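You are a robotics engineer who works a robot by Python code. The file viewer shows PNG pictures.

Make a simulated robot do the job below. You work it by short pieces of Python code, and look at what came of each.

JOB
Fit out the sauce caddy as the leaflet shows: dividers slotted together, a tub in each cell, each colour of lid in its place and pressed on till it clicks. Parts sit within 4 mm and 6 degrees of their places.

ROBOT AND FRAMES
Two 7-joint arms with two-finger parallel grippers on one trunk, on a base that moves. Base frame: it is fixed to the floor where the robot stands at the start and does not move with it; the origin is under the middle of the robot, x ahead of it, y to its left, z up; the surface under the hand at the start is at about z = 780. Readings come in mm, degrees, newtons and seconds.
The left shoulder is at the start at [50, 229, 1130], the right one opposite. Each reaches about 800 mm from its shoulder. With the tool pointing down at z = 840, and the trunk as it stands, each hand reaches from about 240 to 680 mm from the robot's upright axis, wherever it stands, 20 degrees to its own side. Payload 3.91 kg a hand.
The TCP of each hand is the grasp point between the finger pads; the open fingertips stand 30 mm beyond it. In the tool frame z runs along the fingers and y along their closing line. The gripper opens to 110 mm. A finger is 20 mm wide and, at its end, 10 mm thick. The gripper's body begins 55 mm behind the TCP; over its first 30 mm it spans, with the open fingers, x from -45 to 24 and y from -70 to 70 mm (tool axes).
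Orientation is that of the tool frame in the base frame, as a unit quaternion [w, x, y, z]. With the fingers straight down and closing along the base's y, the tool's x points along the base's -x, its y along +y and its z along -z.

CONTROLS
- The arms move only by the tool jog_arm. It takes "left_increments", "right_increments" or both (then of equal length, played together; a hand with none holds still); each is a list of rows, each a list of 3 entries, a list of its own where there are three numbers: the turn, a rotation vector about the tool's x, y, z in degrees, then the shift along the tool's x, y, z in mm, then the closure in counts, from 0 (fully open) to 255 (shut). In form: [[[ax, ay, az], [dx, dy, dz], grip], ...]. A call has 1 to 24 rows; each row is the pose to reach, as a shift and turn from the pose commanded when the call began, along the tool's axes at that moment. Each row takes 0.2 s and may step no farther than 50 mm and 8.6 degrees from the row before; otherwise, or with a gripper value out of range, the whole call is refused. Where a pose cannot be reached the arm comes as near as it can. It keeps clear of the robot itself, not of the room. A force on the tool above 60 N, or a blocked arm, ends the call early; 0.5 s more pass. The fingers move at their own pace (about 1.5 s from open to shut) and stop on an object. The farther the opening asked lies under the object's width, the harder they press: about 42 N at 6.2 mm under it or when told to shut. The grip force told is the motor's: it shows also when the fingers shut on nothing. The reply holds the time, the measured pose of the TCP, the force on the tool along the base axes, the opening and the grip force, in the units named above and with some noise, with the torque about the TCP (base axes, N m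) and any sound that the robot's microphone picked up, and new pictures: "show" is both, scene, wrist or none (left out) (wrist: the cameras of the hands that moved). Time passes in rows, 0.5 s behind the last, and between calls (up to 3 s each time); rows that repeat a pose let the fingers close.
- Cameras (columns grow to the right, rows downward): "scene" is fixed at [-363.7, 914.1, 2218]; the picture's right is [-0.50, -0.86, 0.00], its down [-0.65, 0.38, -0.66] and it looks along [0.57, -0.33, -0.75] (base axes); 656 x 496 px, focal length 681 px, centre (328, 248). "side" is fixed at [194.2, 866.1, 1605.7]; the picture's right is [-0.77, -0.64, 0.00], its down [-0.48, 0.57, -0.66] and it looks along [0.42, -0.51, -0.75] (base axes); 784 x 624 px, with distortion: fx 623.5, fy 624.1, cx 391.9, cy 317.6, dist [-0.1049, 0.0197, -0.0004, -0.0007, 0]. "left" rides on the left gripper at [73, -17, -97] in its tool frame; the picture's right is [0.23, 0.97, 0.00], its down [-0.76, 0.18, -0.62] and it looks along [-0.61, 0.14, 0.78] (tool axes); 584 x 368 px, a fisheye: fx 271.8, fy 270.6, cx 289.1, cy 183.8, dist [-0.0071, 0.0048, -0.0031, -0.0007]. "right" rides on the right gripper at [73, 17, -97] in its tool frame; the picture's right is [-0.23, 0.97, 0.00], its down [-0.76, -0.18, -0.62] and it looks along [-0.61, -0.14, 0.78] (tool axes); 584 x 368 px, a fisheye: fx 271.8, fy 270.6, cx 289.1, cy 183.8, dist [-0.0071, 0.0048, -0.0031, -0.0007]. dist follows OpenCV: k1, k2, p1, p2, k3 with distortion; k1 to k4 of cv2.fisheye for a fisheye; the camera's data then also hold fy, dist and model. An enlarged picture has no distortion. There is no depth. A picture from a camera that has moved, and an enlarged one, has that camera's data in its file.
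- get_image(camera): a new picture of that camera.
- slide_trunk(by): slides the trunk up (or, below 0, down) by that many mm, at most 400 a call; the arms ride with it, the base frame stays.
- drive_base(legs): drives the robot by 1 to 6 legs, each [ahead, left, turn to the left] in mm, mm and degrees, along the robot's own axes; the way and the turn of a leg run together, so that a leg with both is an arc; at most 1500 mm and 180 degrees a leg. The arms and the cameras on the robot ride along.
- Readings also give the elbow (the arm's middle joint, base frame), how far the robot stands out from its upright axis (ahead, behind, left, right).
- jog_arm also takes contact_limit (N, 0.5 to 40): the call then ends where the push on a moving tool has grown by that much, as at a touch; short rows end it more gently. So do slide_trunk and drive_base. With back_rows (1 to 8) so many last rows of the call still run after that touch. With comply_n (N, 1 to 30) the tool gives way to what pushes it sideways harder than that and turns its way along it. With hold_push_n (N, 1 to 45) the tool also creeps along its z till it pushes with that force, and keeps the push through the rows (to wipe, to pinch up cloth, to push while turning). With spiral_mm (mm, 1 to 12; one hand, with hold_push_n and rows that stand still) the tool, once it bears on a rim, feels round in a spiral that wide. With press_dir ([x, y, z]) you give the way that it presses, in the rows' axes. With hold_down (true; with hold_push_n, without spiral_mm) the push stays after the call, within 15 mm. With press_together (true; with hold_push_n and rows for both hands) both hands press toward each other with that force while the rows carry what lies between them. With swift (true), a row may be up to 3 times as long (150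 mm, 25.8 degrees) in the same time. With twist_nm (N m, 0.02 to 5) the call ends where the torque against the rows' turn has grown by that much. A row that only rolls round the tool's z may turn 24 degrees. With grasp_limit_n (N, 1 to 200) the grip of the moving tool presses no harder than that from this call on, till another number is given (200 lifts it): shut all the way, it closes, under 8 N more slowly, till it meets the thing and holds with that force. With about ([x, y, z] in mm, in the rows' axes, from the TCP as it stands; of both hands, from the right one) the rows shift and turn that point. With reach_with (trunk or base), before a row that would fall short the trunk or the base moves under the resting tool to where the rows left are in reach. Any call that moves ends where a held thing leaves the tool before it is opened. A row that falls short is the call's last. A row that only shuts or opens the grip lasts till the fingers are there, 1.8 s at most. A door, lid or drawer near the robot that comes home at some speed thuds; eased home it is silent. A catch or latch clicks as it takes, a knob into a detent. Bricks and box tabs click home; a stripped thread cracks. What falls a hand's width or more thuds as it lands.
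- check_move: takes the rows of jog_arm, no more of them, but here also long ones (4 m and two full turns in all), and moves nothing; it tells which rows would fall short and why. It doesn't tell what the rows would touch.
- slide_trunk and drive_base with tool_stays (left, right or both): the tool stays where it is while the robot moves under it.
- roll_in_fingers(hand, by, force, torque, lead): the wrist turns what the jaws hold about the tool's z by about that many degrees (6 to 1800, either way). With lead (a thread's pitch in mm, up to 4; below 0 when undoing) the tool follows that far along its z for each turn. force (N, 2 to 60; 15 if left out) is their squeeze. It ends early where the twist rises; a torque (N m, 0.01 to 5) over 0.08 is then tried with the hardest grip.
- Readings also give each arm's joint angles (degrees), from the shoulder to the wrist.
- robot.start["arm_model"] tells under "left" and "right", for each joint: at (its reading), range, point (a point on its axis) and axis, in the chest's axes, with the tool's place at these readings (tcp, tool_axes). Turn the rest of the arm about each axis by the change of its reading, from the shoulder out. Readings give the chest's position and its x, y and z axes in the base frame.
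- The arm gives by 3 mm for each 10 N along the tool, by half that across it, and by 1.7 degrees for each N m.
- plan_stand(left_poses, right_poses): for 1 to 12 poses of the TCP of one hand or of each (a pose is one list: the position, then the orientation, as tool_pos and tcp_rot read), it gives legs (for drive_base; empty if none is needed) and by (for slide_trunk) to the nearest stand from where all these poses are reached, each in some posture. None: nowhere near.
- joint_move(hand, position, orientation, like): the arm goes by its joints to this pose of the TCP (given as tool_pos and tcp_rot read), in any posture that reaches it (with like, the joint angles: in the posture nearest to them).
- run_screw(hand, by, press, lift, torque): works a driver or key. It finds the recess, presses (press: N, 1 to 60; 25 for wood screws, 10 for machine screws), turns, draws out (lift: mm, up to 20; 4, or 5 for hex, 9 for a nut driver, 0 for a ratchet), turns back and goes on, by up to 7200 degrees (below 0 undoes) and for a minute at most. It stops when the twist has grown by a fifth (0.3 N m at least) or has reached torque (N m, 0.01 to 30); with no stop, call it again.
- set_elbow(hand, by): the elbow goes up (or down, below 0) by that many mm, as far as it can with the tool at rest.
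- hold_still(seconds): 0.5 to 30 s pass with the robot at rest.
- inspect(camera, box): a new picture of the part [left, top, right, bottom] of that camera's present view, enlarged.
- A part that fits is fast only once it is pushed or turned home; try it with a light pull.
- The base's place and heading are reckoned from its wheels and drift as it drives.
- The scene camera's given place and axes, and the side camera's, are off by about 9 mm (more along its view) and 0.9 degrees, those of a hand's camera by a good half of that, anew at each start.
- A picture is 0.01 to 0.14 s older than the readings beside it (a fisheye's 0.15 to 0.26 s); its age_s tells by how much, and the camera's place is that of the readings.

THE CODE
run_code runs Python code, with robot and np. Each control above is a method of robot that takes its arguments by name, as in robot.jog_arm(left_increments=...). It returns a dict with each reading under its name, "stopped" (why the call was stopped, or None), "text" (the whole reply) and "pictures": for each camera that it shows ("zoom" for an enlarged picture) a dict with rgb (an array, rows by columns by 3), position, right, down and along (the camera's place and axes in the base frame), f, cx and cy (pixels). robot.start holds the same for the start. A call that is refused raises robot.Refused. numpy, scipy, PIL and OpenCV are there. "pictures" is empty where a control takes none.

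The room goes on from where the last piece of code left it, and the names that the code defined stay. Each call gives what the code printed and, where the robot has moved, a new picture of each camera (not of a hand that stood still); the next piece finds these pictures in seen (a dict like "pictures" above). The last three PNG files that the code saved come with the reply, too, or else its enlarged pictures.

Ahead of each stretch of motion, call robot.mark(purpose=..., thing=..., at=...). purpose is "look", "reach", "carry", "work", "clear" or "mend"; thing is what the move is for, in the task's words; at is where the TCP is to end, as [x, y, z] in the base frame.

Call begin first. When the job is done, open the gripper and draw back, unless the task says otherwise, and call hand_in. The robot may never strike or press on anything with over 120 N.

Request:
begin()

```text
The code runs in /workdir/runs/start0.
t: 0.0
left_tool_pos: [326.0, 320.0, 1034.1]
left_tcp_rot: [0.0, 0.0, 1.0, 0.0]
left_wrist_force: [-0.4, 0.6, 0.2]
left_wrist_torque: [0.05, 0.01, -0.03]
left_finger_gap: 110.1
left_finger_force: 0.1
left_joint angles: [-16.6, 109.7, 28.8, 127.8, 111.6, -87.0, 45.0]
left_elbow: [99.8, 518.8, 1233.2]
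right_tool_pos: [479.2, -26.4, 1049.6]
right_tcp_rot: [0.0, 0.001, 1.0, -0.001]
right_wrist_force: [0.1, -0.7, 0.4]
right_wrist_torque: [0.02, -0.01, -0.02]
right_finger_gap: 110.0
right_finger_force: 0.0
right_joint angles: [93.5, 14.1, -74.6, 81.7, -88.9, 106.6, -111.8]
right_elbow: [354.4, -286.1, 1153.8]
trunk travel left (down, up): [-350.0, 153.0]
robot x, y, heading: [-4.1, -5.1, 0.1]
stands out: [525.0, 295.0, 590.0, 352.0]
chest position: [-0.5, 0.7, 1129.9]
chest axes: [[1.0, 0.0, 0.0], [0.0, 1.0, 0.0], [0.0, 0.0, 1.0]]
at 0 s; pictures: scene, right, left, side
```

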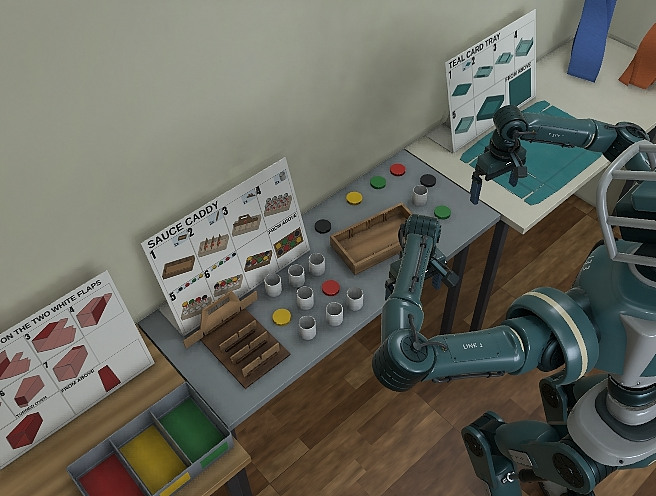

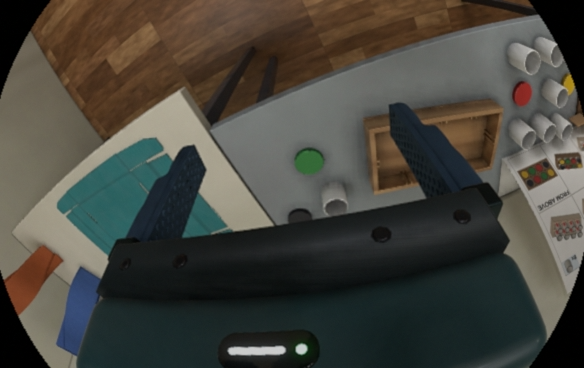

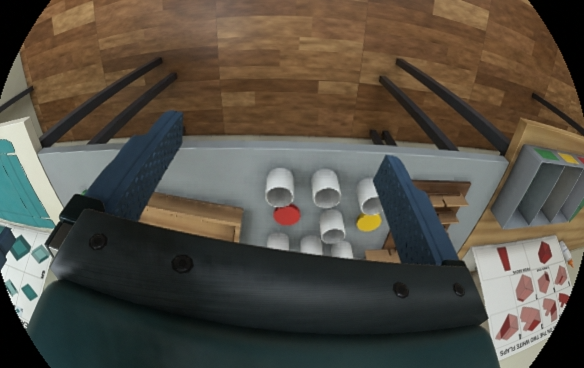

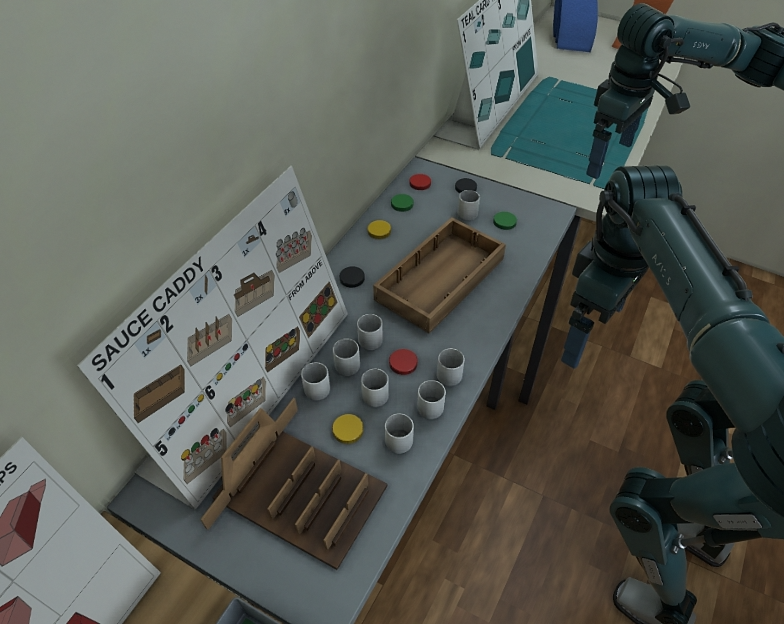

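```python
import numpy as np, cv2
from PIL import Image
print(robot.start.keys())
for k,v in robot.start['pictures'].items():
    print(k,{a:(b if a!='rgb' else b.shape) for a,b in v.items()})
print(robot.start['arm_model'])
r=robot.inspect(camera='scene',box=[135,150,315,340])
print(r['text'])
z=r['pictures']['zoom']; print({a:(b if a!='rgb' else b.shape) for a,b in z.items()})
r=robot.inspect(camera='side',box=[70,160,360,510])
```

```text
dict_keys(['stopped', 'text', 't', 'left_tool_pos', 'left_tcp_rot', 'left_wrist_force', 'left_wrist_torque', 'left_finger_gap', 'left_finger_force', 'left_joint angles', 'left_elbow', 'right_tool_pos', 'right_tcp_rot', 'right_wrist_force', 'right_wrist_torque', 'right_finger_gap', 'right_finger_force', 'right_joint angles', 'right_elbow', 'trunk travel left (down, up)', 'robot x, y, heading', 'stands out', 'chest position', 'chest axes', 'pictures', 'arm_model'])
scene {'position': array([-363.7,  914.1, 2218. ]), 'right': array([-0.5021, -0.8648,  0.    ]), 'down': array([-0.6523,  0.3788, -0.6565]), 'along': array([ 0.5678, -0.3297, -0.7543]), 'f': 681.4, 'cx': 328.0, 'cy': 248.0, 'age_s': 0.041, 'rgb': (496, 656, 3)}
right {'position': array([ 407.2,   -9.9, 1147.3]), 'right': array([2.278e-01, 9.737e-01, 9.000e-04]), 'down': array([ 0.761 , -0.1786,  0.6236]), 'along': array([ 0.6074, -0.1414, -0.7817]), 'f': 271.8, 'cx': 289.1, 'cy': 183.8, 'fy': 270.6, 'dist': array([-0.0071,  0.0048, -0.0031, -0.0007]), 'model': 'fisheye', 'age_s': 0.234, 'rgb': (368, 584, 3)}
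left {'position': array([ 250.1,  302.7, 1133.6]), 'right': array([-2.287e-01,  9.735e-01,  3.000e-04]), 'down': array([0.7611, 0.1786, 0.6237]), 'along': array([ 0.607 ,  0.1428, -0.7818]), 'f': 271.8, 'cx': 289.1, 'cy': 183.8, 'fy': 270.6, 'dist': array([-0.0071,  0.0048, -0.0031, -0.0007]), 'model': 'fisheye', 'age_s': 0.164, 'rgb': (368, 584, 3)}
side {'position': array([ 194.2,  866.1, 1605.7]), 'right': array([-0.766 , -0.6428,  0.    ]), 'down': array([-0.4823,  0.5748, -0.6611]), 'along': array([ 0.4249, -0.5064, -0.7503]), 'f': 623.5, 'cx': 391.9, 'cy': 317.6, 'fy': 624.1, 'dist': array([-0.1049,  0.0197, -0.0004, -0.0007,  0.    ]), 'model': 'radial', 'age_s': 0.036, 'rgb': (624, 784, 3)}
{'left': {'at': [-16.63, 109.66, 28.81, 127.82, 111.58, -87.0, 45.04], 'range': [[-66.0, 170.0], [-23.0, 147.0], [-147.0, 147.0], [2.0, 144.0], [-164.0, 164.0], [-115.0, 115.0], [-172.0, 172.0]], 'point': [[50.0, 164.6, 0.0], [50.0, 229.0, 0.0], [59.0, 316.6, 30.0], [99.2, 517.7, 103.6], [180.5, 462.8, 106.0], [324.7, 318.9, 95.3], [324.7, 318.9, 40.3]], 'axis': [[0.0, -1.0, 0.0], [0.9582, 0.0, -0.2861], [-0.0963, -0.9417, -0.3224], [0.2257, 0.2948, -0.9285], [-0.7068, 0.7055, 0.0522], [-0.7065, -0.7077, -0.0004], [-0.0004, -0.0002, 1.0]], 'slides': [False, False, False, False, False, False, False], 'tcp': [324.8, 318.9, -94.7], 'tool_axes': [[-1.0, -0.0016, -0.0004], [-0.0016, 1.0, 0.0002], [0.0004, 0.0002, -1.0]]}, 'right': {'at': [93.52, 14.07, -74.58, 81.66, -88.9, 106.59, -111.78], 'range': [[-66.0, 170.0], [-23.0, 147.0], [-147.0, 147.0], [2.0, 144.0], [-164.0, 164.0], [-115.0, 115.0], [-172.0, 172.0]], 'point': [[50.0, -164.6, 0.0], [50.0, -229.0, 0.0], [140.0, -251.6, 5.5], [354.5, -285.7, 24.0], [407.2, -207.8, 51.8], [479.8, -26.2, 110.0], [479.8, -26.2, 55.0]], 'axis':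 [[0.0, -1.0, 0.0], [0.0613, 0.0, -0.9981], [0.9682, -0.2432, 0.0595], [-0.1237, -0.2579, 0.9582], [0.3558, 0.8899, 0.2855], [-0.9285, 0.3713, 0.0001], [-0.0001, 0.0, -1.0]], 'slides': [False, False, False, False, False, False, False], 'tcp': [479.7, -26.2, -80.0], 'tool_axes': [[-1.0, 0.0001, 0.0001], [0.0001, 1.0, 0.0], [-0.0001, 0.0, -1.0]]}}
2.61 times; it has an f, cx and cy of its own
{'position': array([-363.7,  914.1, 2218. ]), 'right': array([-0.5021, -0.8648,  0.    ]), 'down': array([-0.6523,  0.3788, -0.6565]), 'along': array([ 0.5678, -0.3297, -0.7543]), 'f': 1778.7, 'cx': 596.9, 'cy': 255.8, 'age_s': 0.041, 'rgb': (496, 656, 3)}
at 0 s; pictures: 002_zoom.png, 003_zoom.png
```

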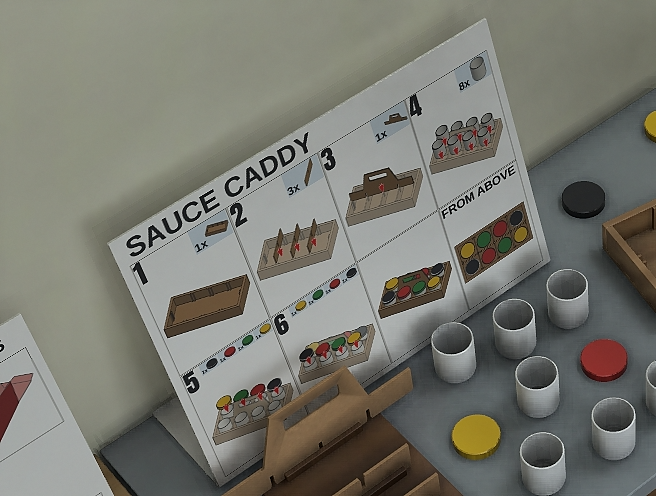

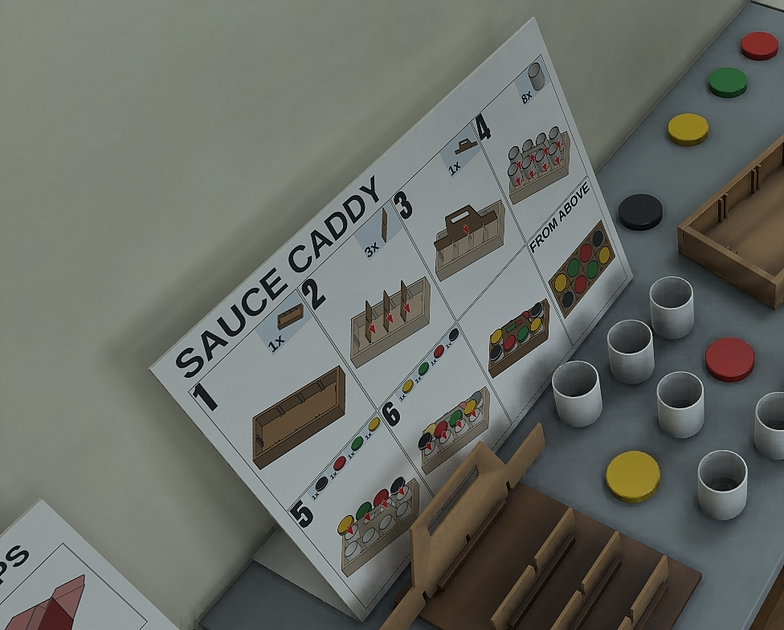

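```python
def zoom(cam,box,name=None):
    r=robot.inspect(camera=cam,box=list(box)); z=r['pictures']['zoom']
    if name: Image.fromarray(z['rgb']).save(name)
    return z
Z={}
Z['a']=zoom('scene',[235,200,315,280],'a.png')
Z['b']=zoom('scene',[160,255,250,335],'b.png')
Z['c']=zoom('side',[260,240,360,380],'c.png')
```

```text
at 0 s; pictures: a.png, b.png, c.png
```

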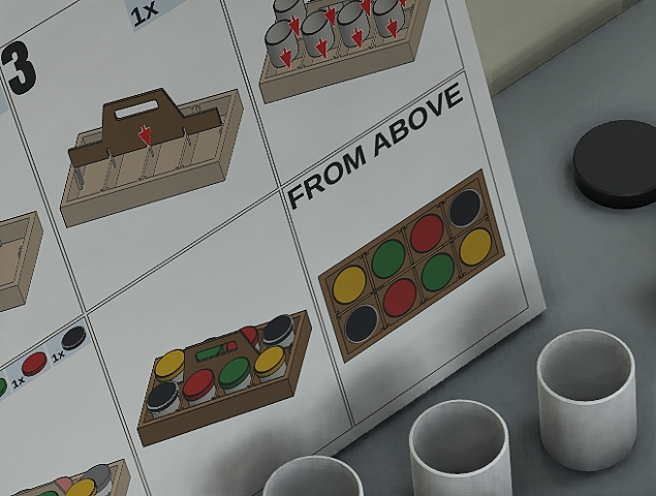

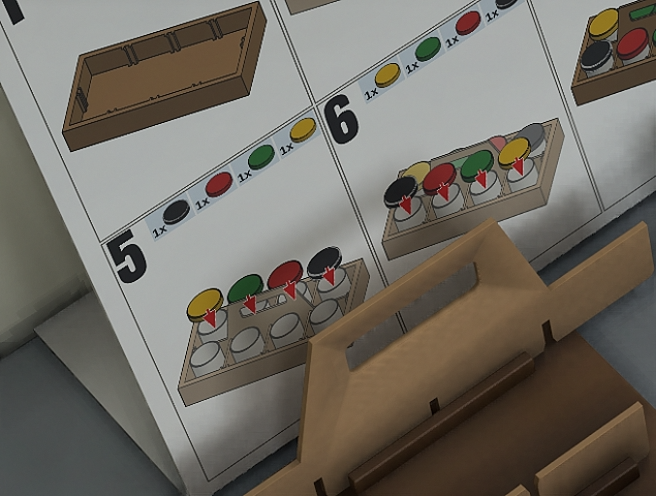

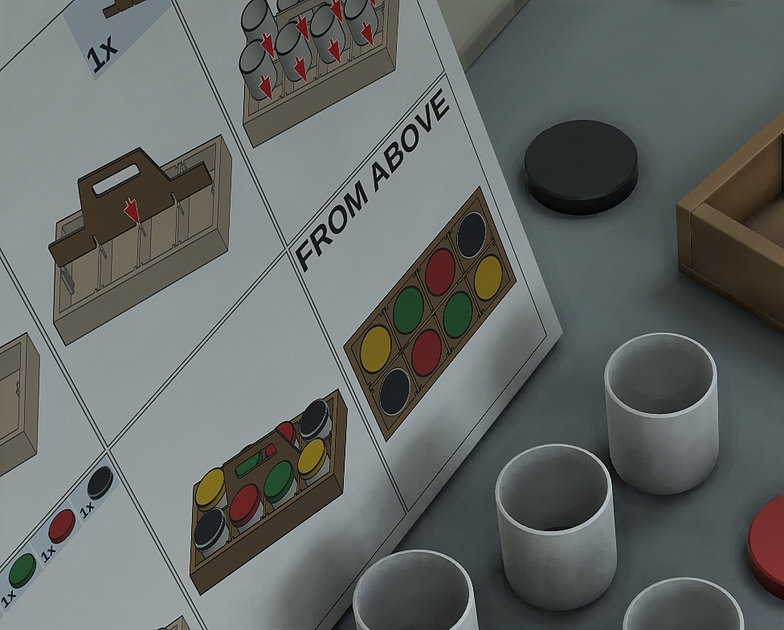

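```python
Z['rack_side']=zoom('side',[190,385,400,575],'a.png')
Z['caddy_side']=zoom('side',[360,205,520,345],'b.png')
Z['rack_scene']=zoom('scene',[175,280,305,395],'c.png')
```

```text
at 0 s; pictures: a.png, b.png, c.png
```

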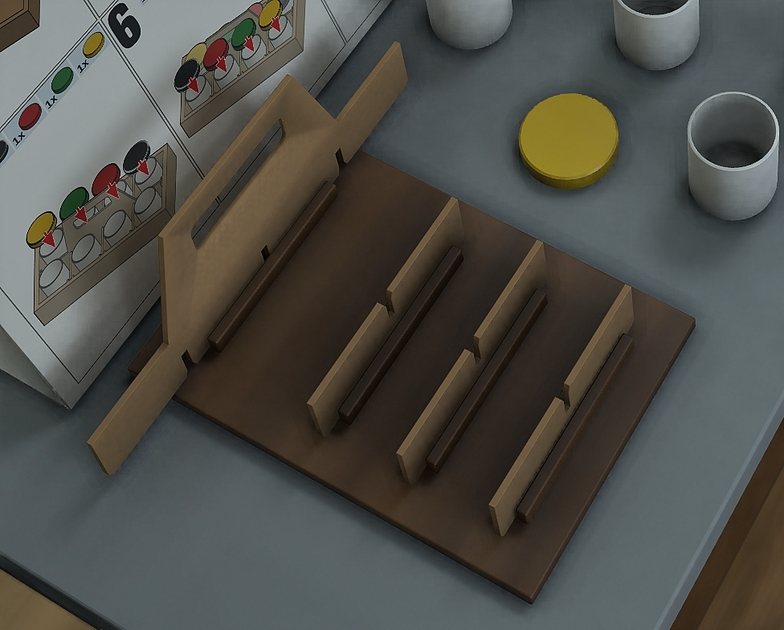

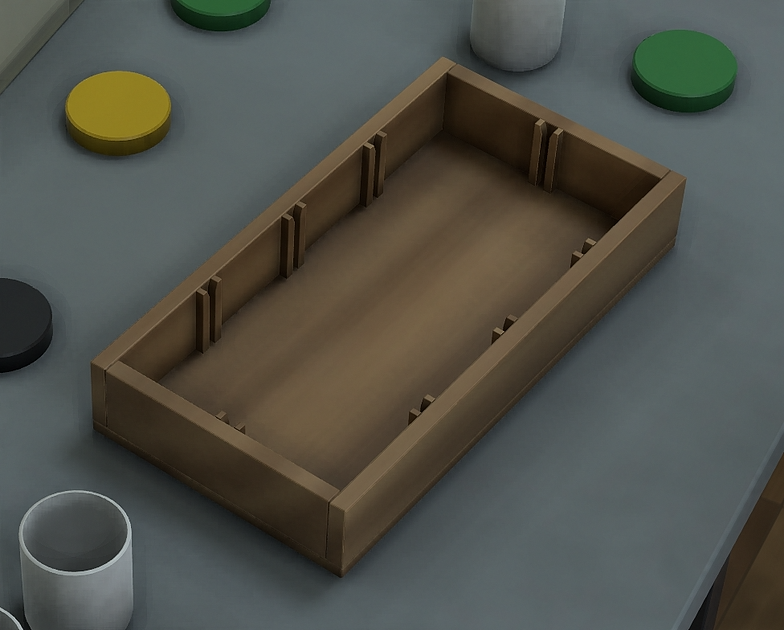

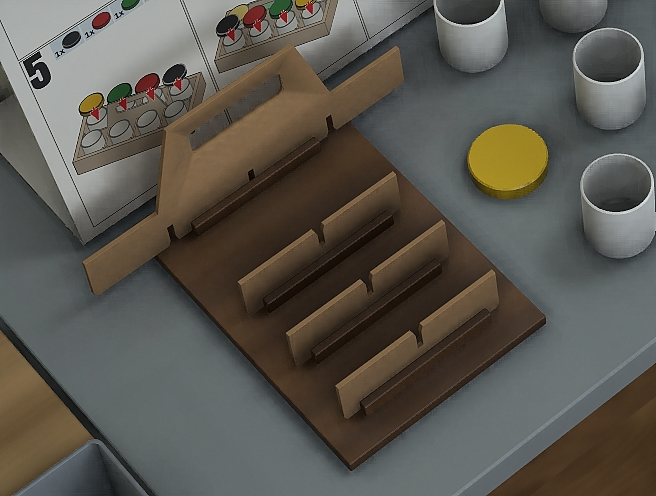

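```python
from scipy.spatial.transform import Rotation as Rot
from scipy.optimize import least_squares
from PIL import ImageDraw
def camR(p):
    M=np.array([p['right'],p['down'],p['along']],float)
    U,S,Vt=np.linalg.svd(M); return U@Vt
def pix2cam(p,uv):
    uv=np.atleast_2d(np.array(uv,float))
    fx=p['f']; fy=p.get('fy',fx)
    K=np.array([[fx,0,p['cx']],[0,fy,p['cy']],[0,0,1]])
    m=p.get('model')
    if m=='fisheye':
        x=(uv[:,0]-p['cx'])/fx; y=(uv[:,1]-p['cy'])/fy
        td=np.hypot(x,y); t=td.copy(); k=p['dist']
        for _ in range(10): t=td/(1+k[0]*t**2+k[1]*t**4+k[2]*t**6+k[3]*t**8)
        s=np.sin(t)/np.maximum(td,1e-9)
        return np.c_[x*s,y*s,np.cos(t)]
    elif m=='radial':
        n=cv2.undistortPoints(uv.reshape(-1,1,2),K,np.array(p['dist'])).reshape(-1,2)
    else:
        n=np.c_[(uv[:,0]-p['cx'])/fx,(uv[:,1]-p['cy'])/fy]
    d=np.c_[n,np.ones(len(n))]; return d/np.linalg.norm(d,axis=1)[:,None]
def cam2pix(p,X):
    X=np.atleast_2d(X); fx=p['f']; fy=p.get('fy',fx); m=p.get('model')
    if m=='fisheye':
        r=np.hypot(X[:,0],X[:,1]); t=np.arctan2(r,X[:,2]); k=p['dist']
        td=t*(1+k[0]*t**2+k[1]*t**4+k[2]*t**6+k[3]*t**8); s=td/np.maximum(r,1e-9)
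        x=X[:,0]*s; y=X[:,1]*s
    else:
        x=X[:,0]/X[:,2]; y=X[:,1]/X[:,2]
        if m=='radial':
            k1,k2,p1,p2,k3=p['dist']; r2=x*x+y*y; g=1+k1*r2+k2*r2**2+k3*r2**3
            x,y=x*g+2*p1*x*y+p2*(r2+2*x*x), y*g+p1*(r2+2*y*y)+2*p2*x*y
    return np.c_[fx*x+p['cx'],fy*y+p['cy']]
CORR={k:np.zeros(6) for k in ['scene','side','left','right']}  # rotvec (rad, cam axes), shift (mm, cam axes)
def pose(p,corr=None):
    R=camR(p); c=np.array(p['position'],float)
    k=CORR[p['cam']] if corr is None else corr
    return Rot.from_rotvec(k[:3]).as_matrix()@R, c+R.T@k[3:]
def proj(p,X,corr=None):
    R,c=pose(p,corr); return cam2pix(p,(np.atleast_2d(np.array(X,float))-c)@R.T)
def ray(p,uv,corr=None):
    R,c=pose(p,corr); return c,pix2cam(p,uv)@R
def onz(p,uv,z):
    c,d=ray(p,uv); return c+d*((z-c[2])/d[:,2])[:,None]
def tri(obs):
    A=np.zeros((3,3)); b=np.zeros(3); L=[]
    for p,uv in obs:
        c,d=ray(p,uv); d=d[0]; M=np.eye(3)-np.outer(d,d); A+=M; b+=M@c; L.append((M,c))
    X=np.linalg.solve(A,b); return X,[np.linalg.norm(M@(X-c)) for M,c in L]
def zoom(cam,box,name=None):
    r=robot.inspect(camera=cam,box=[int(b) for b in box]); z=dict(r['pictures']['zoom']); z['cam']=cam
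    if name: Image.fromarray(z['rgb']).save(name)
    return z
P0={k:dict(v,cam=k) for k,v in robot.start['pictures'].items()}
for k in Z: Z[k]['cam']='side' if Z[k]['rgb'].shape[1]==784 else 'scene'
np.set_printoptions(precision=2,suppress=True,linewidth=160)
Z['caddy_scene']=zoom('scene',[320,190,435,285],'a.png')
Z['caddy_right']=zoom('right',[355,85,515,200],'b.png')
Z['lids_right']=zoom('right',[255,125,375,230],'c.png')
for k in ['caddy_scene','caddy_right']:
    print({a:(b if a!='rgb' else b.shape) for a,b in Z[k].items()})
```

```text
{'position': array([-363.7,  914.1, 2218. ]), 'right': array([-0.5 , -0.86,  0.  ]), 'down': array([-0.65,  0.38, -0.66]), 'along': array([ 0.57, -0.33, -0.75]), 'f': 3557.5, 'cx': 69.6, 'cy': 302.8, 'age_s': 0.041, 'rgb': (496, 656, 3), 'cam': 'scene'}
{'position': array([ 407.2,   -9.9, 1147.3]), 'right': array([0.23, 0.97, 0.  ]), 'down': array([ 0.76, -0.18,  0.62]), 'along': array([ 0.61, -0.14, -0.78]), 'f': 624.8, 'cx': -155.0, 'cy': 429.3, 'age_s': 0.234, 'rgb': (584, 584, 3), 'cam': 'right'}
at 0 s; pictures: a.png, b.png, c.png
```

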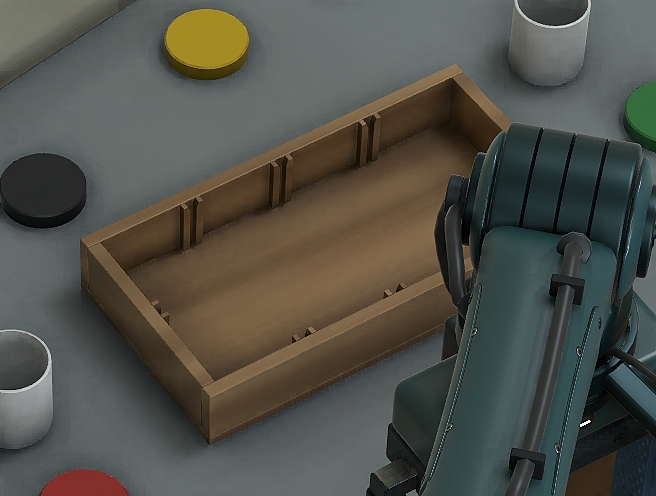

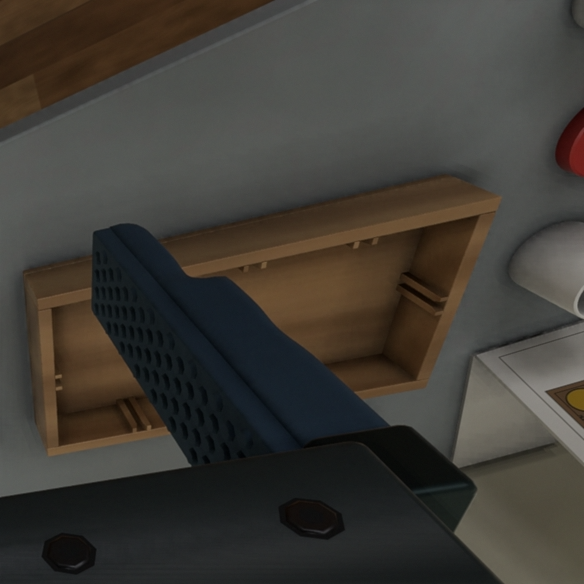

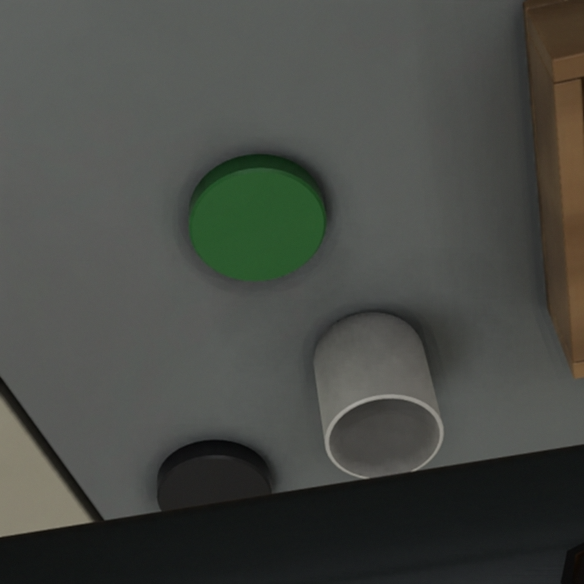

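```python
cs,cd,cr=Z['caddy_scene'],Z['caddy_side'],Z['caddy_right']
pts={'c_farleft':[(cs,(81,240)),(cd,(91,363)),(cr,(426,387))],
'c_nearleft':[(cs,(209,393)),(cd,(343,511)),(cr,(501,197))],
'c_farright':[(cs,(456,65)),(cd,(445,57)),(cr,(48,455))],
'c_nearright':[(cd,(686,178)),(cr,(36,299))],
'c_nearleft_b':[(cs,(210,445)),(cd,(342,576)),(cr,(458,177))],
'c_nearright_b':[(cd,(675,243)),(cr,(24,272))],
'c_farleft_b':[(cs,(82,288)),(cd,(94,430))],}
for k,o in pts.items(): print(k,*tri(o))
S,D=P0['scene'],P0['side']
rough={'lid_k1':((323,225),(352,275)),'lid_y1':((354,197),(379,228)),'lid_g1':((378,181),(402,201)),'lid_r1':((398,169),(420,180)),'lid_k2':((428,179),(466,185)),'lid_g2':((442,211),(505,219)),'lid_r2':((331,287),(403,360)),'lid_y2':((282,316),(347,427)),
't0':((420,189),(469,198)),'t1':((317,258),(370,323)),'t2':((296,270),(346,349)),'t3':((273,279),(315,373)),'t4':((305,292),(375,379)),'t5':((355,293),(450,358)),'t6':((335,308),(432,391)),'t7':((308,322),(399,425))}
RO={}
for k,(a,b) in rough.items():
    X,e=tri([(S,a),(D,b)]); RO[k]=X; print(k,X,np.round(e,1))
Z['tubs_left']=zoom('left',[250,150,410,270],'a.png')
Z['rack_left']=zoom('left',[355,150,495,280],'b.png')
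Z['tubs_right']=zoom('right',[490,25,584,160],'c.png')
```

```text
c_farleft [711.1  291.89 826.41] [np.float64(12.371773829063132), np.float64(9.787735876268181), np.float64(4.156857265847817)]
c_nearleft [588.56 288.62 826.89] [np.float64(12.33550272547778), np.float64(10.74484187136373), np.float64(3.2456617856832244)]
c_farright [712.3   56.3  831.66] [np.float64(15.804000008466481), np.float64(10.153375548508153), np.float64(7.080129051236064)]
c_nearright [592.14  59.19 821.84] [np.float64(0.11226366357265681), np.float64(0.11226366357246334)]
c_nearleft_b [585.74 290.65 793.51] [np.float64(11.724193859528352), np.float64(10.952790500793276), np.float64(2.2896953286999313)]
c_nearright_b [591.6   60.28 786.29] [np.float64(0.5882564803751273), np.float64(0.5882564803753096)]
c_farleft_b [753.48 257.19 729.62] [np.float64(7.826556864282384), np.float64(7.826556864282356)]
lid_k1 [829.33 237.35 734.62] [7.6 7.6]
lid_y1 [879.51  97.91 738.38] [8. 8.]
lid_g1 [898.73  -2.37 741.69] [8.6 8.6]
lid_r1 [914.54 -88.16 742.13] [7.3 7.3]
lid_k2 [ 819.51 -136.02  749.64] [9.9 9.9]
lid_g2 [681.01 -85.59 755.98] [9.8 9.8]
lid_r2 [611.28 340.16 744.31] [8.1 8.1]
lid_y2 [591.82 502.76 747.49] [8.6 8.6]
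t0 [763.12 -61.13 787.24] [11.8 11.8]
t1 [690.87 337.16 782.1 ] [8.8 8.8]
t2 [681.45 408.36 784.49] [8.4 8.4]
t3 [688.53 475.55 780.16] [8.6 8.6]
t4 [598.56 427.25 792.82] [8.7 8.7]
t5 [532.69 313.54 789.05] [8.2 8.2]
t6 [513.36 387.04 794.66] [9.4 9.4]
t7 [514.38 466.5  789.79] [8.8 8.8]
at 0 s; pictures: a.png, b.png, c.png
```

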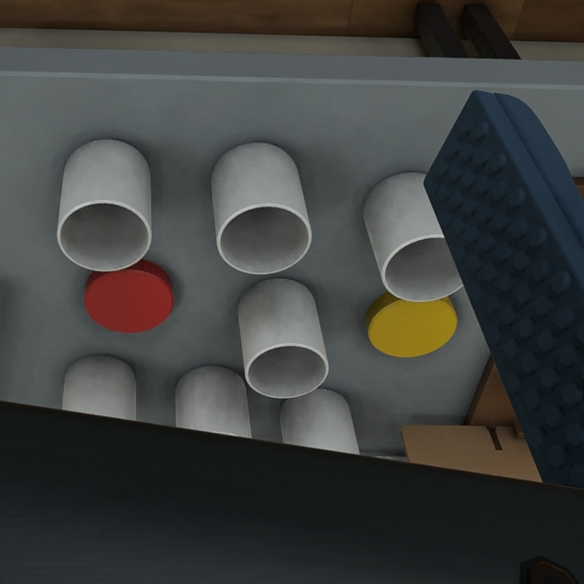

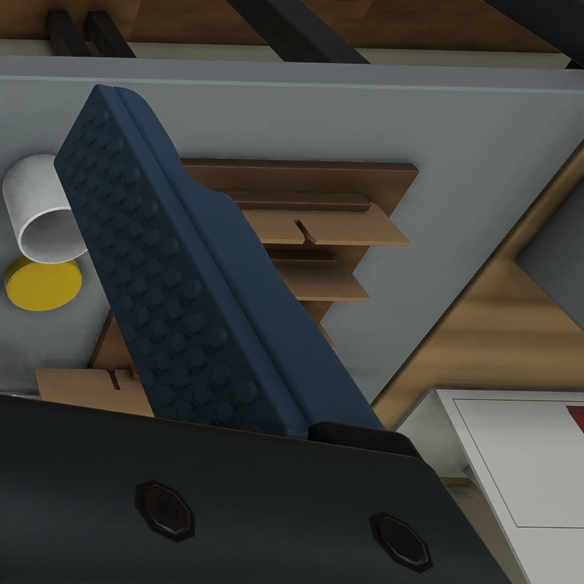

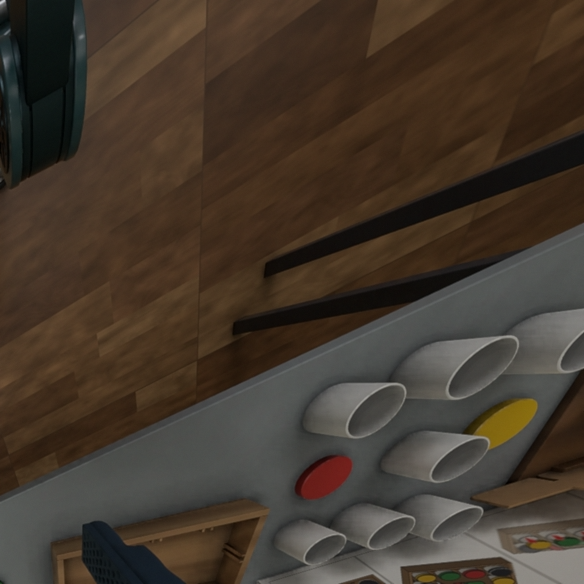

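```python
Z['tubs_side']=zoom('side',[290,305,480,460],'a.png')
Z['tubs_scene']=zoom('scene',[255,245,375,345],'b.png')
Z['lids_side']=zoom('side',[330,160,530,295],'c.png')
```

```text
at 0 s; pictures: a.png, b.png, c.png
```

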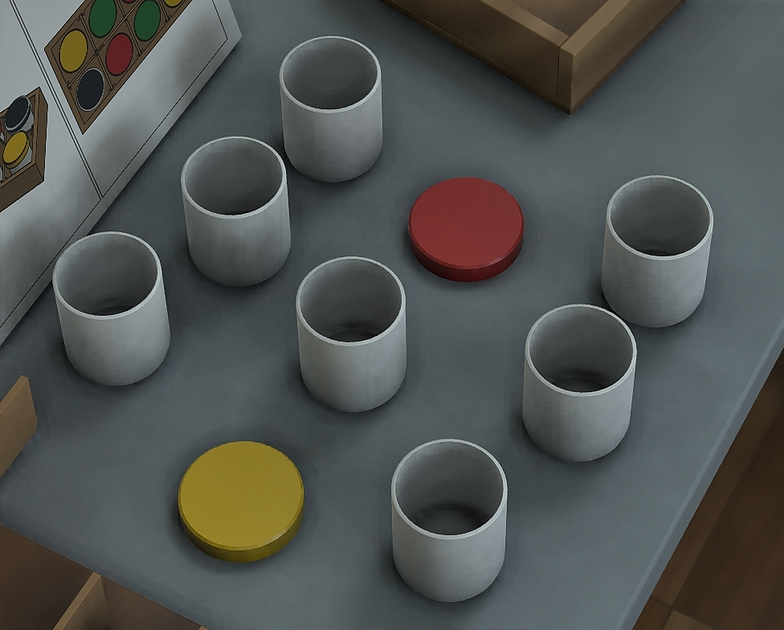

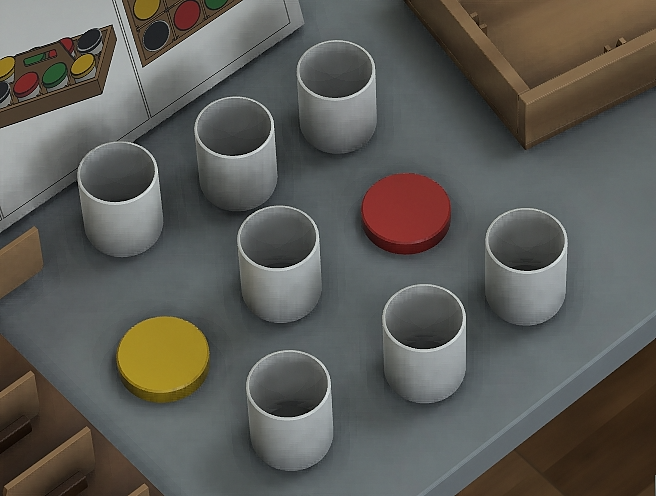

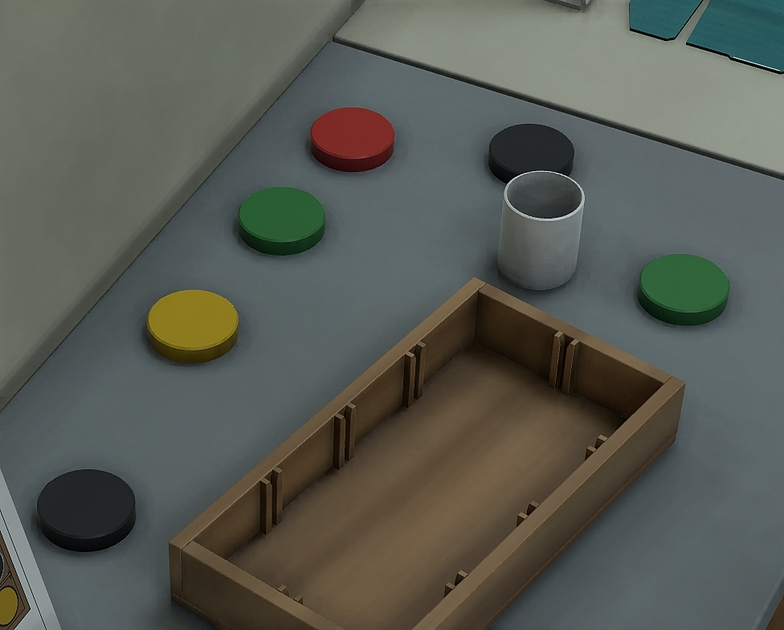

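```python
Z['lids_scene']=zoom('scene',[335,150,465,235],'a.png')
Z['rg_side']=zoom('side',[565,90,675,190],'b.png')
Z['lg_side']=zoom('side',[545,270,655,380],'c.png')
```

```text
at 0 s; pictures: a.png, b.png, c.png
```

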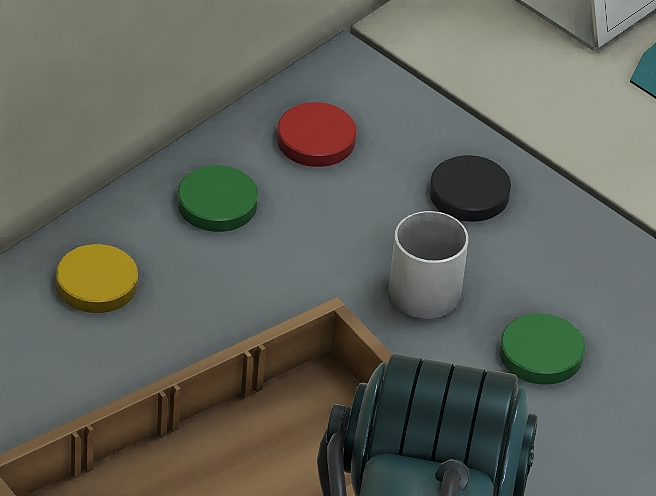

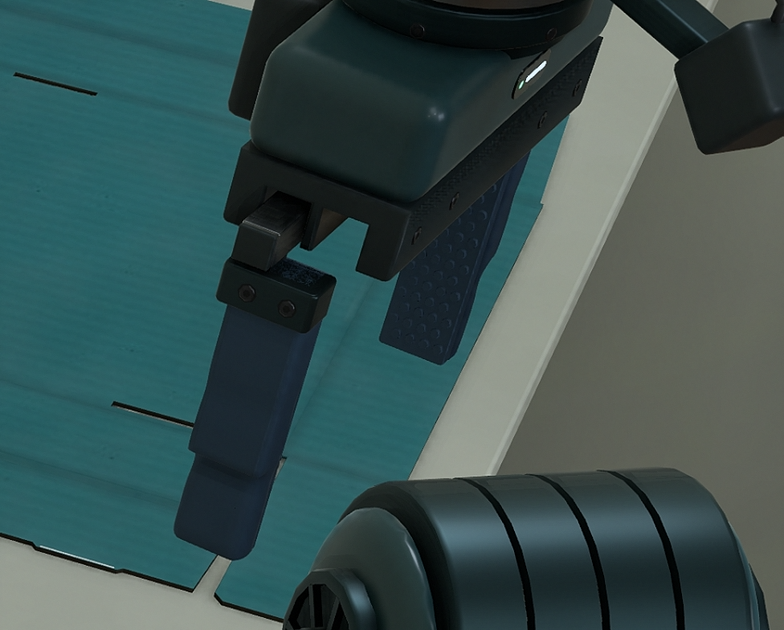

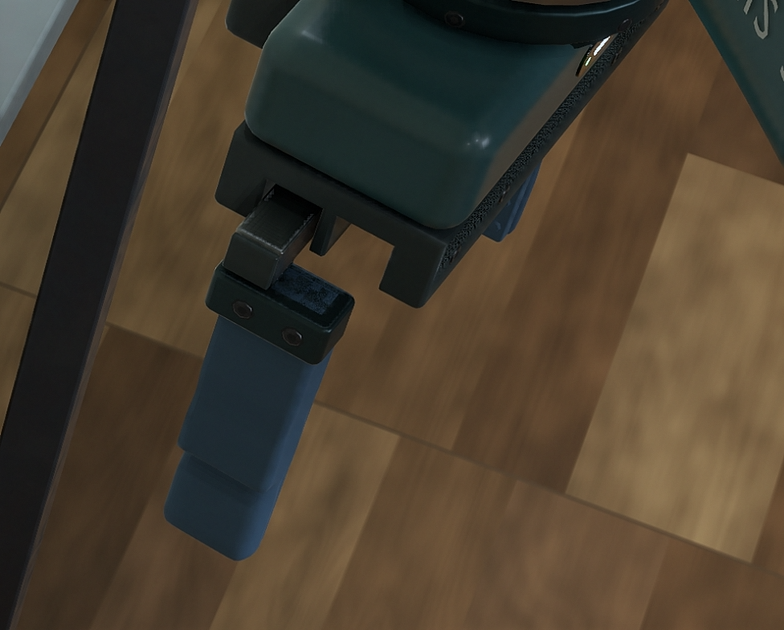

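```python
def toolpose(r,h):
    q=r[h+'_tcp_rot']; return Rot.from_quat([q[1],q[2],q[3],q[0]]).as_matrix(), np.array(r[h+'_tool_pos'],float)
ts,tc,tl,trr=Z['tubs_side'],Z['tubs_scene'],Z['tubs_left'],Z['tubs_right']
ls,lc,lr=Z['lids_side'],Z['lids_scene'],Z['lids_right']
OB={ # name: (height class, obs)
't1':('tub',[(ts,(330.5,74)),(tc,(336,69)),(trr,(325,549))]),
't2':('tub',[(ts,(234,176)),(tc,(234.5,126)),(trr,(391,532))]),
't3':('tub',[(ts,(107.5,274)),(tc,(118,171.5)),(trr,(457,523))]),
't4':('tub',[(ts,(351,299.5)),(tc,(278.5,237)),(tl,(286,371)),(trr,(460,459))]),
't5':('tub',[(ts,(659.5,216.5)),(tc,(526,239)),(tl,(104,236)),(trr,(376,410))]),
't6':('tub',[(ts,(581,349)),(tc,(424.5,316)),(tl,(263.5,238.5)),(trr,(483,367))]),
't7':('tub',[(ts,(449,487)),(tc,(288.5,384))]),
't0':('tub',[(ls,(544,195)),(lc,(431,237)),(lr,(384,437))]),
'r2':('lid',[(ts,(466.5,223)),(tc,(406.5,208)),(tl,(128.5,301))]),
'y2':('lid',[(ts,(241,495)),(tc,(163,354)),(tl,(412.5,326))]),
'g2':('lid',[(ls,(685,283)),(lc,(543,343)),(lr,(257.5,224))]),
'k2':('lid',[(ls,(531.5,149)),(lc,(470.5,182))]),
'r1':('lid',[(ls,(352.5,133)),(lc,(317,128.5))]),
'g1':('lid',[(ls,(282,214)),(lc,(218,193))]),
'y1':('lid',[(ls,(193,319)),(lc,(97,273))]),
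'k1':('lid',[(ls,(86,503)),(cs,(43,185))]),
'cFL':('cad',[(cs,(81,240)),(cd,(91,363)),(cr,(426,387))]),
'cNL':('cad',[(cs,(209,393)),(cd,(343,511)),(cr,(501,197))]),
'cFR':('cad',[(cs,(456,65)),(cd,(445,57)),(cr,(48,455))]),
'cNR':('cad',[(cd,(686,178)),(cr,(36,299))]),
'bNL':('tab',[(cs,(210,445)),(cd,(342,576)),(cr,(458,177))]),
'bNR':('tab',[(cd,(675,243)),(cr,(24,272))]),
'bFL':('tab',[(cs,(82,288)),(cd,(94,430))]),
'rackNL':('rack',[(Z['rack_side'],(533,596)),(Z['rack_scene'],(352,463)),(Z['rack_left'],(419,170))]),
'rackNR':('rack',[(Z['rack_side'],(695,318)),(Z['rack_scene'],(546,318))]),
'd1L':('div',[(Z['rack_side'],(496,505)),(Z['rack_scene'],(338,387)),(Z['rack_left'],(409,242))]),
'd2L':('div',[(Z['rack_side'],(403,457)),(Z['rack_scene'],(289,335)),(Z['rack_left'],(370,298))]),
'd3L':('div',[(Z['rack_side'],(314,405)),(Z['rack_scene'],(241,283))]),
'd1R':('div',[(Z['rack_side'],(630,287)),(Z['rack_scene'],(494,272))]),
'd2R':('div',[(Z['rack_side'],(541,242)),(Z['rack_scene'],(444,221))]),
'd3R':('div',[(Z['rack_side'],(456,199)),(Z['rack_scene'],(395,174))]),
'hR':('hw',[(Z['rack_side'],(398,42)),(Z['rack_scene'],(398,47)),(Z['tubs_left'],(402,427))]),
'hL':('hw',[(Z['rack_side'],(90,444)),(Z['rack_scene'],(84,262))]),
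'htR':('ht',[(Z['rack_side'],(290,75)),(Z['rack_scene'],(291,46))]),
'htL':('ht',[(Z['rack_side'],(161,236)),(Z['rack_scene'],(164,130))]),
}
cams=['scene','side','left','right']; cls=['tab','tub','lid','cad','rack','div','hw','ht']
names=list(OB)
Rl,pl=toolpose(robot.start,'left'); Rr,pr=toolpose(robot.start,'right')
KN=[(Z['rg_side'],pr+Rr@[0,-55,30],(411,353)),(Z['rg_side'],pr+Rr@[0,65,30],(207,551)),(Z['lg_side'],pl+Rl@[0,65,30],(202,541))]
def unpack(x):
    C={c:x[6*i:6*i+6] for i,c in enumerate(cams)}; H=dict(zip(cls,x[24:24+len(cls)])); XY=x[24+len(cls):].reshape(-1,2)
    return C,H,{n:np.r_[XY[i],H[OB[n][0]]] for i,n in enumerate(names)}
def prior(C):
    r=[]
    for c in C:
        s=(0.9,9) if c in('scene','side') else (0.5,5)
        r+=list(C[c][:3]/np.radians(s[0]/1.5))+list(C[c][3:]/(s[1]/1.5))
    return r
def res(x):
    C,H,X=unpack(x); r=prior(C)
    for n in names:
        for p,uv in OB[n][1]: r+=list((proj(p,X[n],C[p['cam']])[0]-uv)/1.5)
    for p,Xk,uv in KN: r+=list((proj(p,Xk,C[p['cam']])[0]-uv)/8)
    r.append((H['tab']-780)/5)
    return np.array(r)
h0=dict(tab=780,tub=830,lid=790,cad=815,rack=786,div=815,hw=815,ht=860)
x0=np.r_[np.zeros(24),[h0[c] for c in cls],np.concatenate([onz(OB[n][1][0][0],OB[n][1][0][1],h0[OB[n][0]])[0][:2] for n in names])]
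sol=least_squares(res,x0,loss='soft_l1',x_scale='jac')
C,H,X=unpack(sol.x)
for c in C: print(c,np.degrees(C[c][:3]),C[c][3:])
print(H)
for n in names: print(n,X[n],[np.round(proj(p,X[n],C[p['cam']])[0]-uv,1).tolist() for p,uv in OB[n][1]])
print([proj(p,Xk,C[p['cam']])[0]-uv for p,Xk,uv in KN])
CORR.update(C)
```

```text
scene [ 0.4   0.65 -0.69] [-1.29  0.88  3.8 ]
side [ 0.2   0.28 -0.  ] [-3.36 -3.3  -8.68]
left [-0.05  0.06  0.1 ] [ 0.89 -2.13  5.07]
right [ 0.29  0.05 -0.02] [-0.8   3.31 -0.64]
{'tab': np.float64(781.4984381226452), 'tub': np.float64(825.4196295655098), 'lid': np.float64(787.4078467505367), 'cad': np.float64(816.9715340472907), 'rack': np.float64(787.3357738349155), 'div': np.float64(821.4928195696025), 'hw': np.float64(812.5361646442706), 'ht': np.float64(885.33278088235)}
t1 [662.55 378.66 825.42] [[-0.1, -0.5], [0.1, 0.5], [0.3, -0.0]]
t2 [656.33 443.75 825.42] [[-0.0, -0.2], [0.2, 0.2], [0.6, 0.6]]
t3 [660.88 510.58 825.42] [[0.1, -0.3], [0.0, 0.3], [0.4, 0.6]]
t4 [580.74 459.28 825.42] [[-0.3, 0.1], [-0.1, -0.1], [-0.3, -1.4], [0.1, 0.5]]
t5 [513.96 350.9  825.42] [[0.0, 0.0], [0.6, 0.3], [0.3, 0.3], [0.2, 0.7]]
t6 [499.08 420.45 825.42] [[0.2, 0.0], [-0.0, 0.7], [-0.0, 0.4], [-0.2, 0.2]]
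t7 [498.76 498.88 825.42] [[0.0, 0.3], [0.1, -0.5]]
t0 [732.21  -6.09 825.42] [[0.0, 1.2], [0.3, -0.2], [-0.0, 0.5]]
r2 [588.42 379.29 787.41] [[0.3, -0.8], [-0.3, -0.1], [0.8, -0.4]]
y2 [571.54 534.12 787.41] [[0.1, -0.1], [-0.4, -0.1], [0.0, -0.4]]
g2 [658.27 -35.68 787.41] [[-0.1, 0.6], [0.3, 0.5], [-0.1, 0.5]]
k2 [788.08 -78.23 787.41] [[-0.1, 0.1], [0.1, -0.0]]
r1 [874.13 -26.01 787.41] [[0.1, -0.3], [-0.1, 0.3]]
g1 [858.22  55.64 787.41] [[0.0, 0.0], [-0.0, -0.0]]
y1 [838.44 152.39 787.41] [[-0.1, 0.2], [0.2, -0.1]]
k1 [789.41 287.49 787.41] [[0.3, 0.1], [-0.3, -0.2]]
cFL [721.6  302.82 816.97] [[-0.4, -0.7], [0.3, -0.4], [0.3, -1.0]]
cNL [596.88 300.19 816.97] [[0.6, 2.0], [-0.3, -0.5], [0.2, 0.6]]
cFR [725.71  61.68 816.97] [[0.5, -0.3], [-0.7, 1.0], [-0.7, -0.2]]
cNR [600.49  59.12 816.97] [[0.1, -0.3], [0.2, -0.1]]
bNL [594.05 301.91 781.5 ] [[-1.3, -1.3], [-0.1, 0.6], [-2.4, -6.1]]
bNR [599.66  60.4  781.5 ] [[0.0, -1.7], [0.8, -0.9]]
bFL [718.96 305.03 781.5 ] [[-1.6, 0.3], [0.8, -0.6]]
rackNL [435.62 701.69 787.34] [[0.4, 0.3], [-0.4, -0.0], [-0.4, 0.1]]
rackNR [463.89 566.54 787.34] [[0.8, 0.8], [-0.7, -2.3]]
d1L [461.96 692.53 821.49] [[-0.5, 0.6], [0.9, -0.1], [-0.3, 0.1]]
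d2L [505.45 702.2  821.49] [[-0.3, -1.3], [-0.2, 0.3], [0.8, -1.0]]
d3L [549.57 710.88 821.49] [[-0.3, -0.3], [0.3, 0.6]]
d1R [484.14 586.16 821.49] [[0.3, 0.1], [-0.3, -0.3]]
d2R [528.67 595.11 821.49] [[0.4, -0.4], [-0.6, 0.3]]
d3R [572.3  604.34 821.49] [[0.4, 0.2], [-0.4, -0.5]]
hR [658.31 559.48 812.54] [[-0.5, 0.8], [1.7, 0.9], [-0.5, 36.5]]
hL [612.57 780.56 812.54] [[-0.7, -0.8], [0.6, 2.5]]
htR [639.37 629.63 885.33] [[-0.0, 1.1], [0.3, -1.7]]
htL [621.86 715.29 885.33] [[-0.2, 0.5], [0.4, -0.6]]
[array([0.54, 0.98]), array([ 0.29, -1.76]), array([-3.98, -0.34])]
at 0 s; pictures: none, as the robot has not moved
```

```python
from scipy.ndimage import map_coordinates, gaussian_filter
def img_f(p):
    if '_f' not in p: p['_f']=gaussian_filter(p['rgb'].astype(float),(0.8,0.8,0))
    return p['_f']
def find_edges(p,X,X2,w=6,pol=0,thr=2.0):
    """X: 3D points, X2: neighbours along the curve. returns obs uv, normal, ok"""
    uv=proj(p,X); t=proj(p,X2)-uv; t/=np.linalg.norm(t,axis=1)[:,None]+1e-12
    n=np.c_[t[:,1],-t[:,0]]; s=np.arange(-w-1,w+1.01,0.5); im=img_f(p); Hh,Ww=im.shape[:2]
    prof=0
    for o in (-1.5,0,1.5):
        Q=uv[:,None,:]+s[None,:,None]*n[:,None,:]+o*t[:,None,:]
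        prof=prof+np.stack([map_coordinates(im[...,c],[Q[...,1]-0.5,Q[...,0]-0.5],order=1,mode='nearest') for c in range(3)],-1)/3
    g=prof[:,2:]-prof[:,:-2]; ss=s[1:-1]
    m=np.linalg.norm(g,axis=2)/np.sqrt(3) if pol==0 else pol*g.mean(2)
    k=np.argmax(m[:,1:-1],1)+1; i=np.arange(len(k))
    a,b,c=m[i,k-1],m[i,k],m[i,k+1]; d=np.clip(0.5*(a-c)/(a-2*b+c-1e-9),-1,1)
    off=ss[k]+0.5*d
    ok=(b>thr)&(np.abs(off)<w-0.3)&(uv[:,0]>4)&(uv[:,0]<Ww-4)&(uv[:,1]>4)&(uv[:,1]<Hh-4)
    return uv+off[:,None]*n,n,ok
def circ(c,r,a): return np.c_[c[0]+r*np.cos(a),c[1]+r*np.sin(a),np.full(len(a),c[2])]
def show(p,curves=(),pts=(),name='a.png',scale=1,box=None):
    im=Image.fromarray(p['rgb']); o=np.zeros(2)
    if box: im=im.crop(box); o=np.array(box[:2],float)
    im=im.resize((int(im.width*scale),int(im.height*scale)),Image.LANCZOS); d=ImageDraw.Draw(im)
    for c in curves:
        q=(proj(p,c)-o)*scale; d.line([tuple(v-0.5) for v in q],fill=(0,255,255),width=1)
    for q in pts:
        u=(np.array(q)-o)*scale-0.5; d.point([tuple(u)],fill=(255,0,255)); 
    im.save(name); return im
A=np.linspace(0,2*np.pi,61)
cur=[]
for n in names:
    if OB[n][0]=='tub': cur+=[circ(X[n],21,A),circ(np.r_[X[n][:2],777],21,A)]
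    if OB[n][0]=='lid': cur+=[circ(X[n],24,A),circ(np.r_[X[n][:2],777],24,A)]
show(ts,cur,name='a.png',scale=1.5); show(tl,cur,name='b.png',scale=1.5); show(lr,cur,name='c.png',scale=1.5)
```

```text
at 0 s; pictures: a.png, b.png, c.png
```

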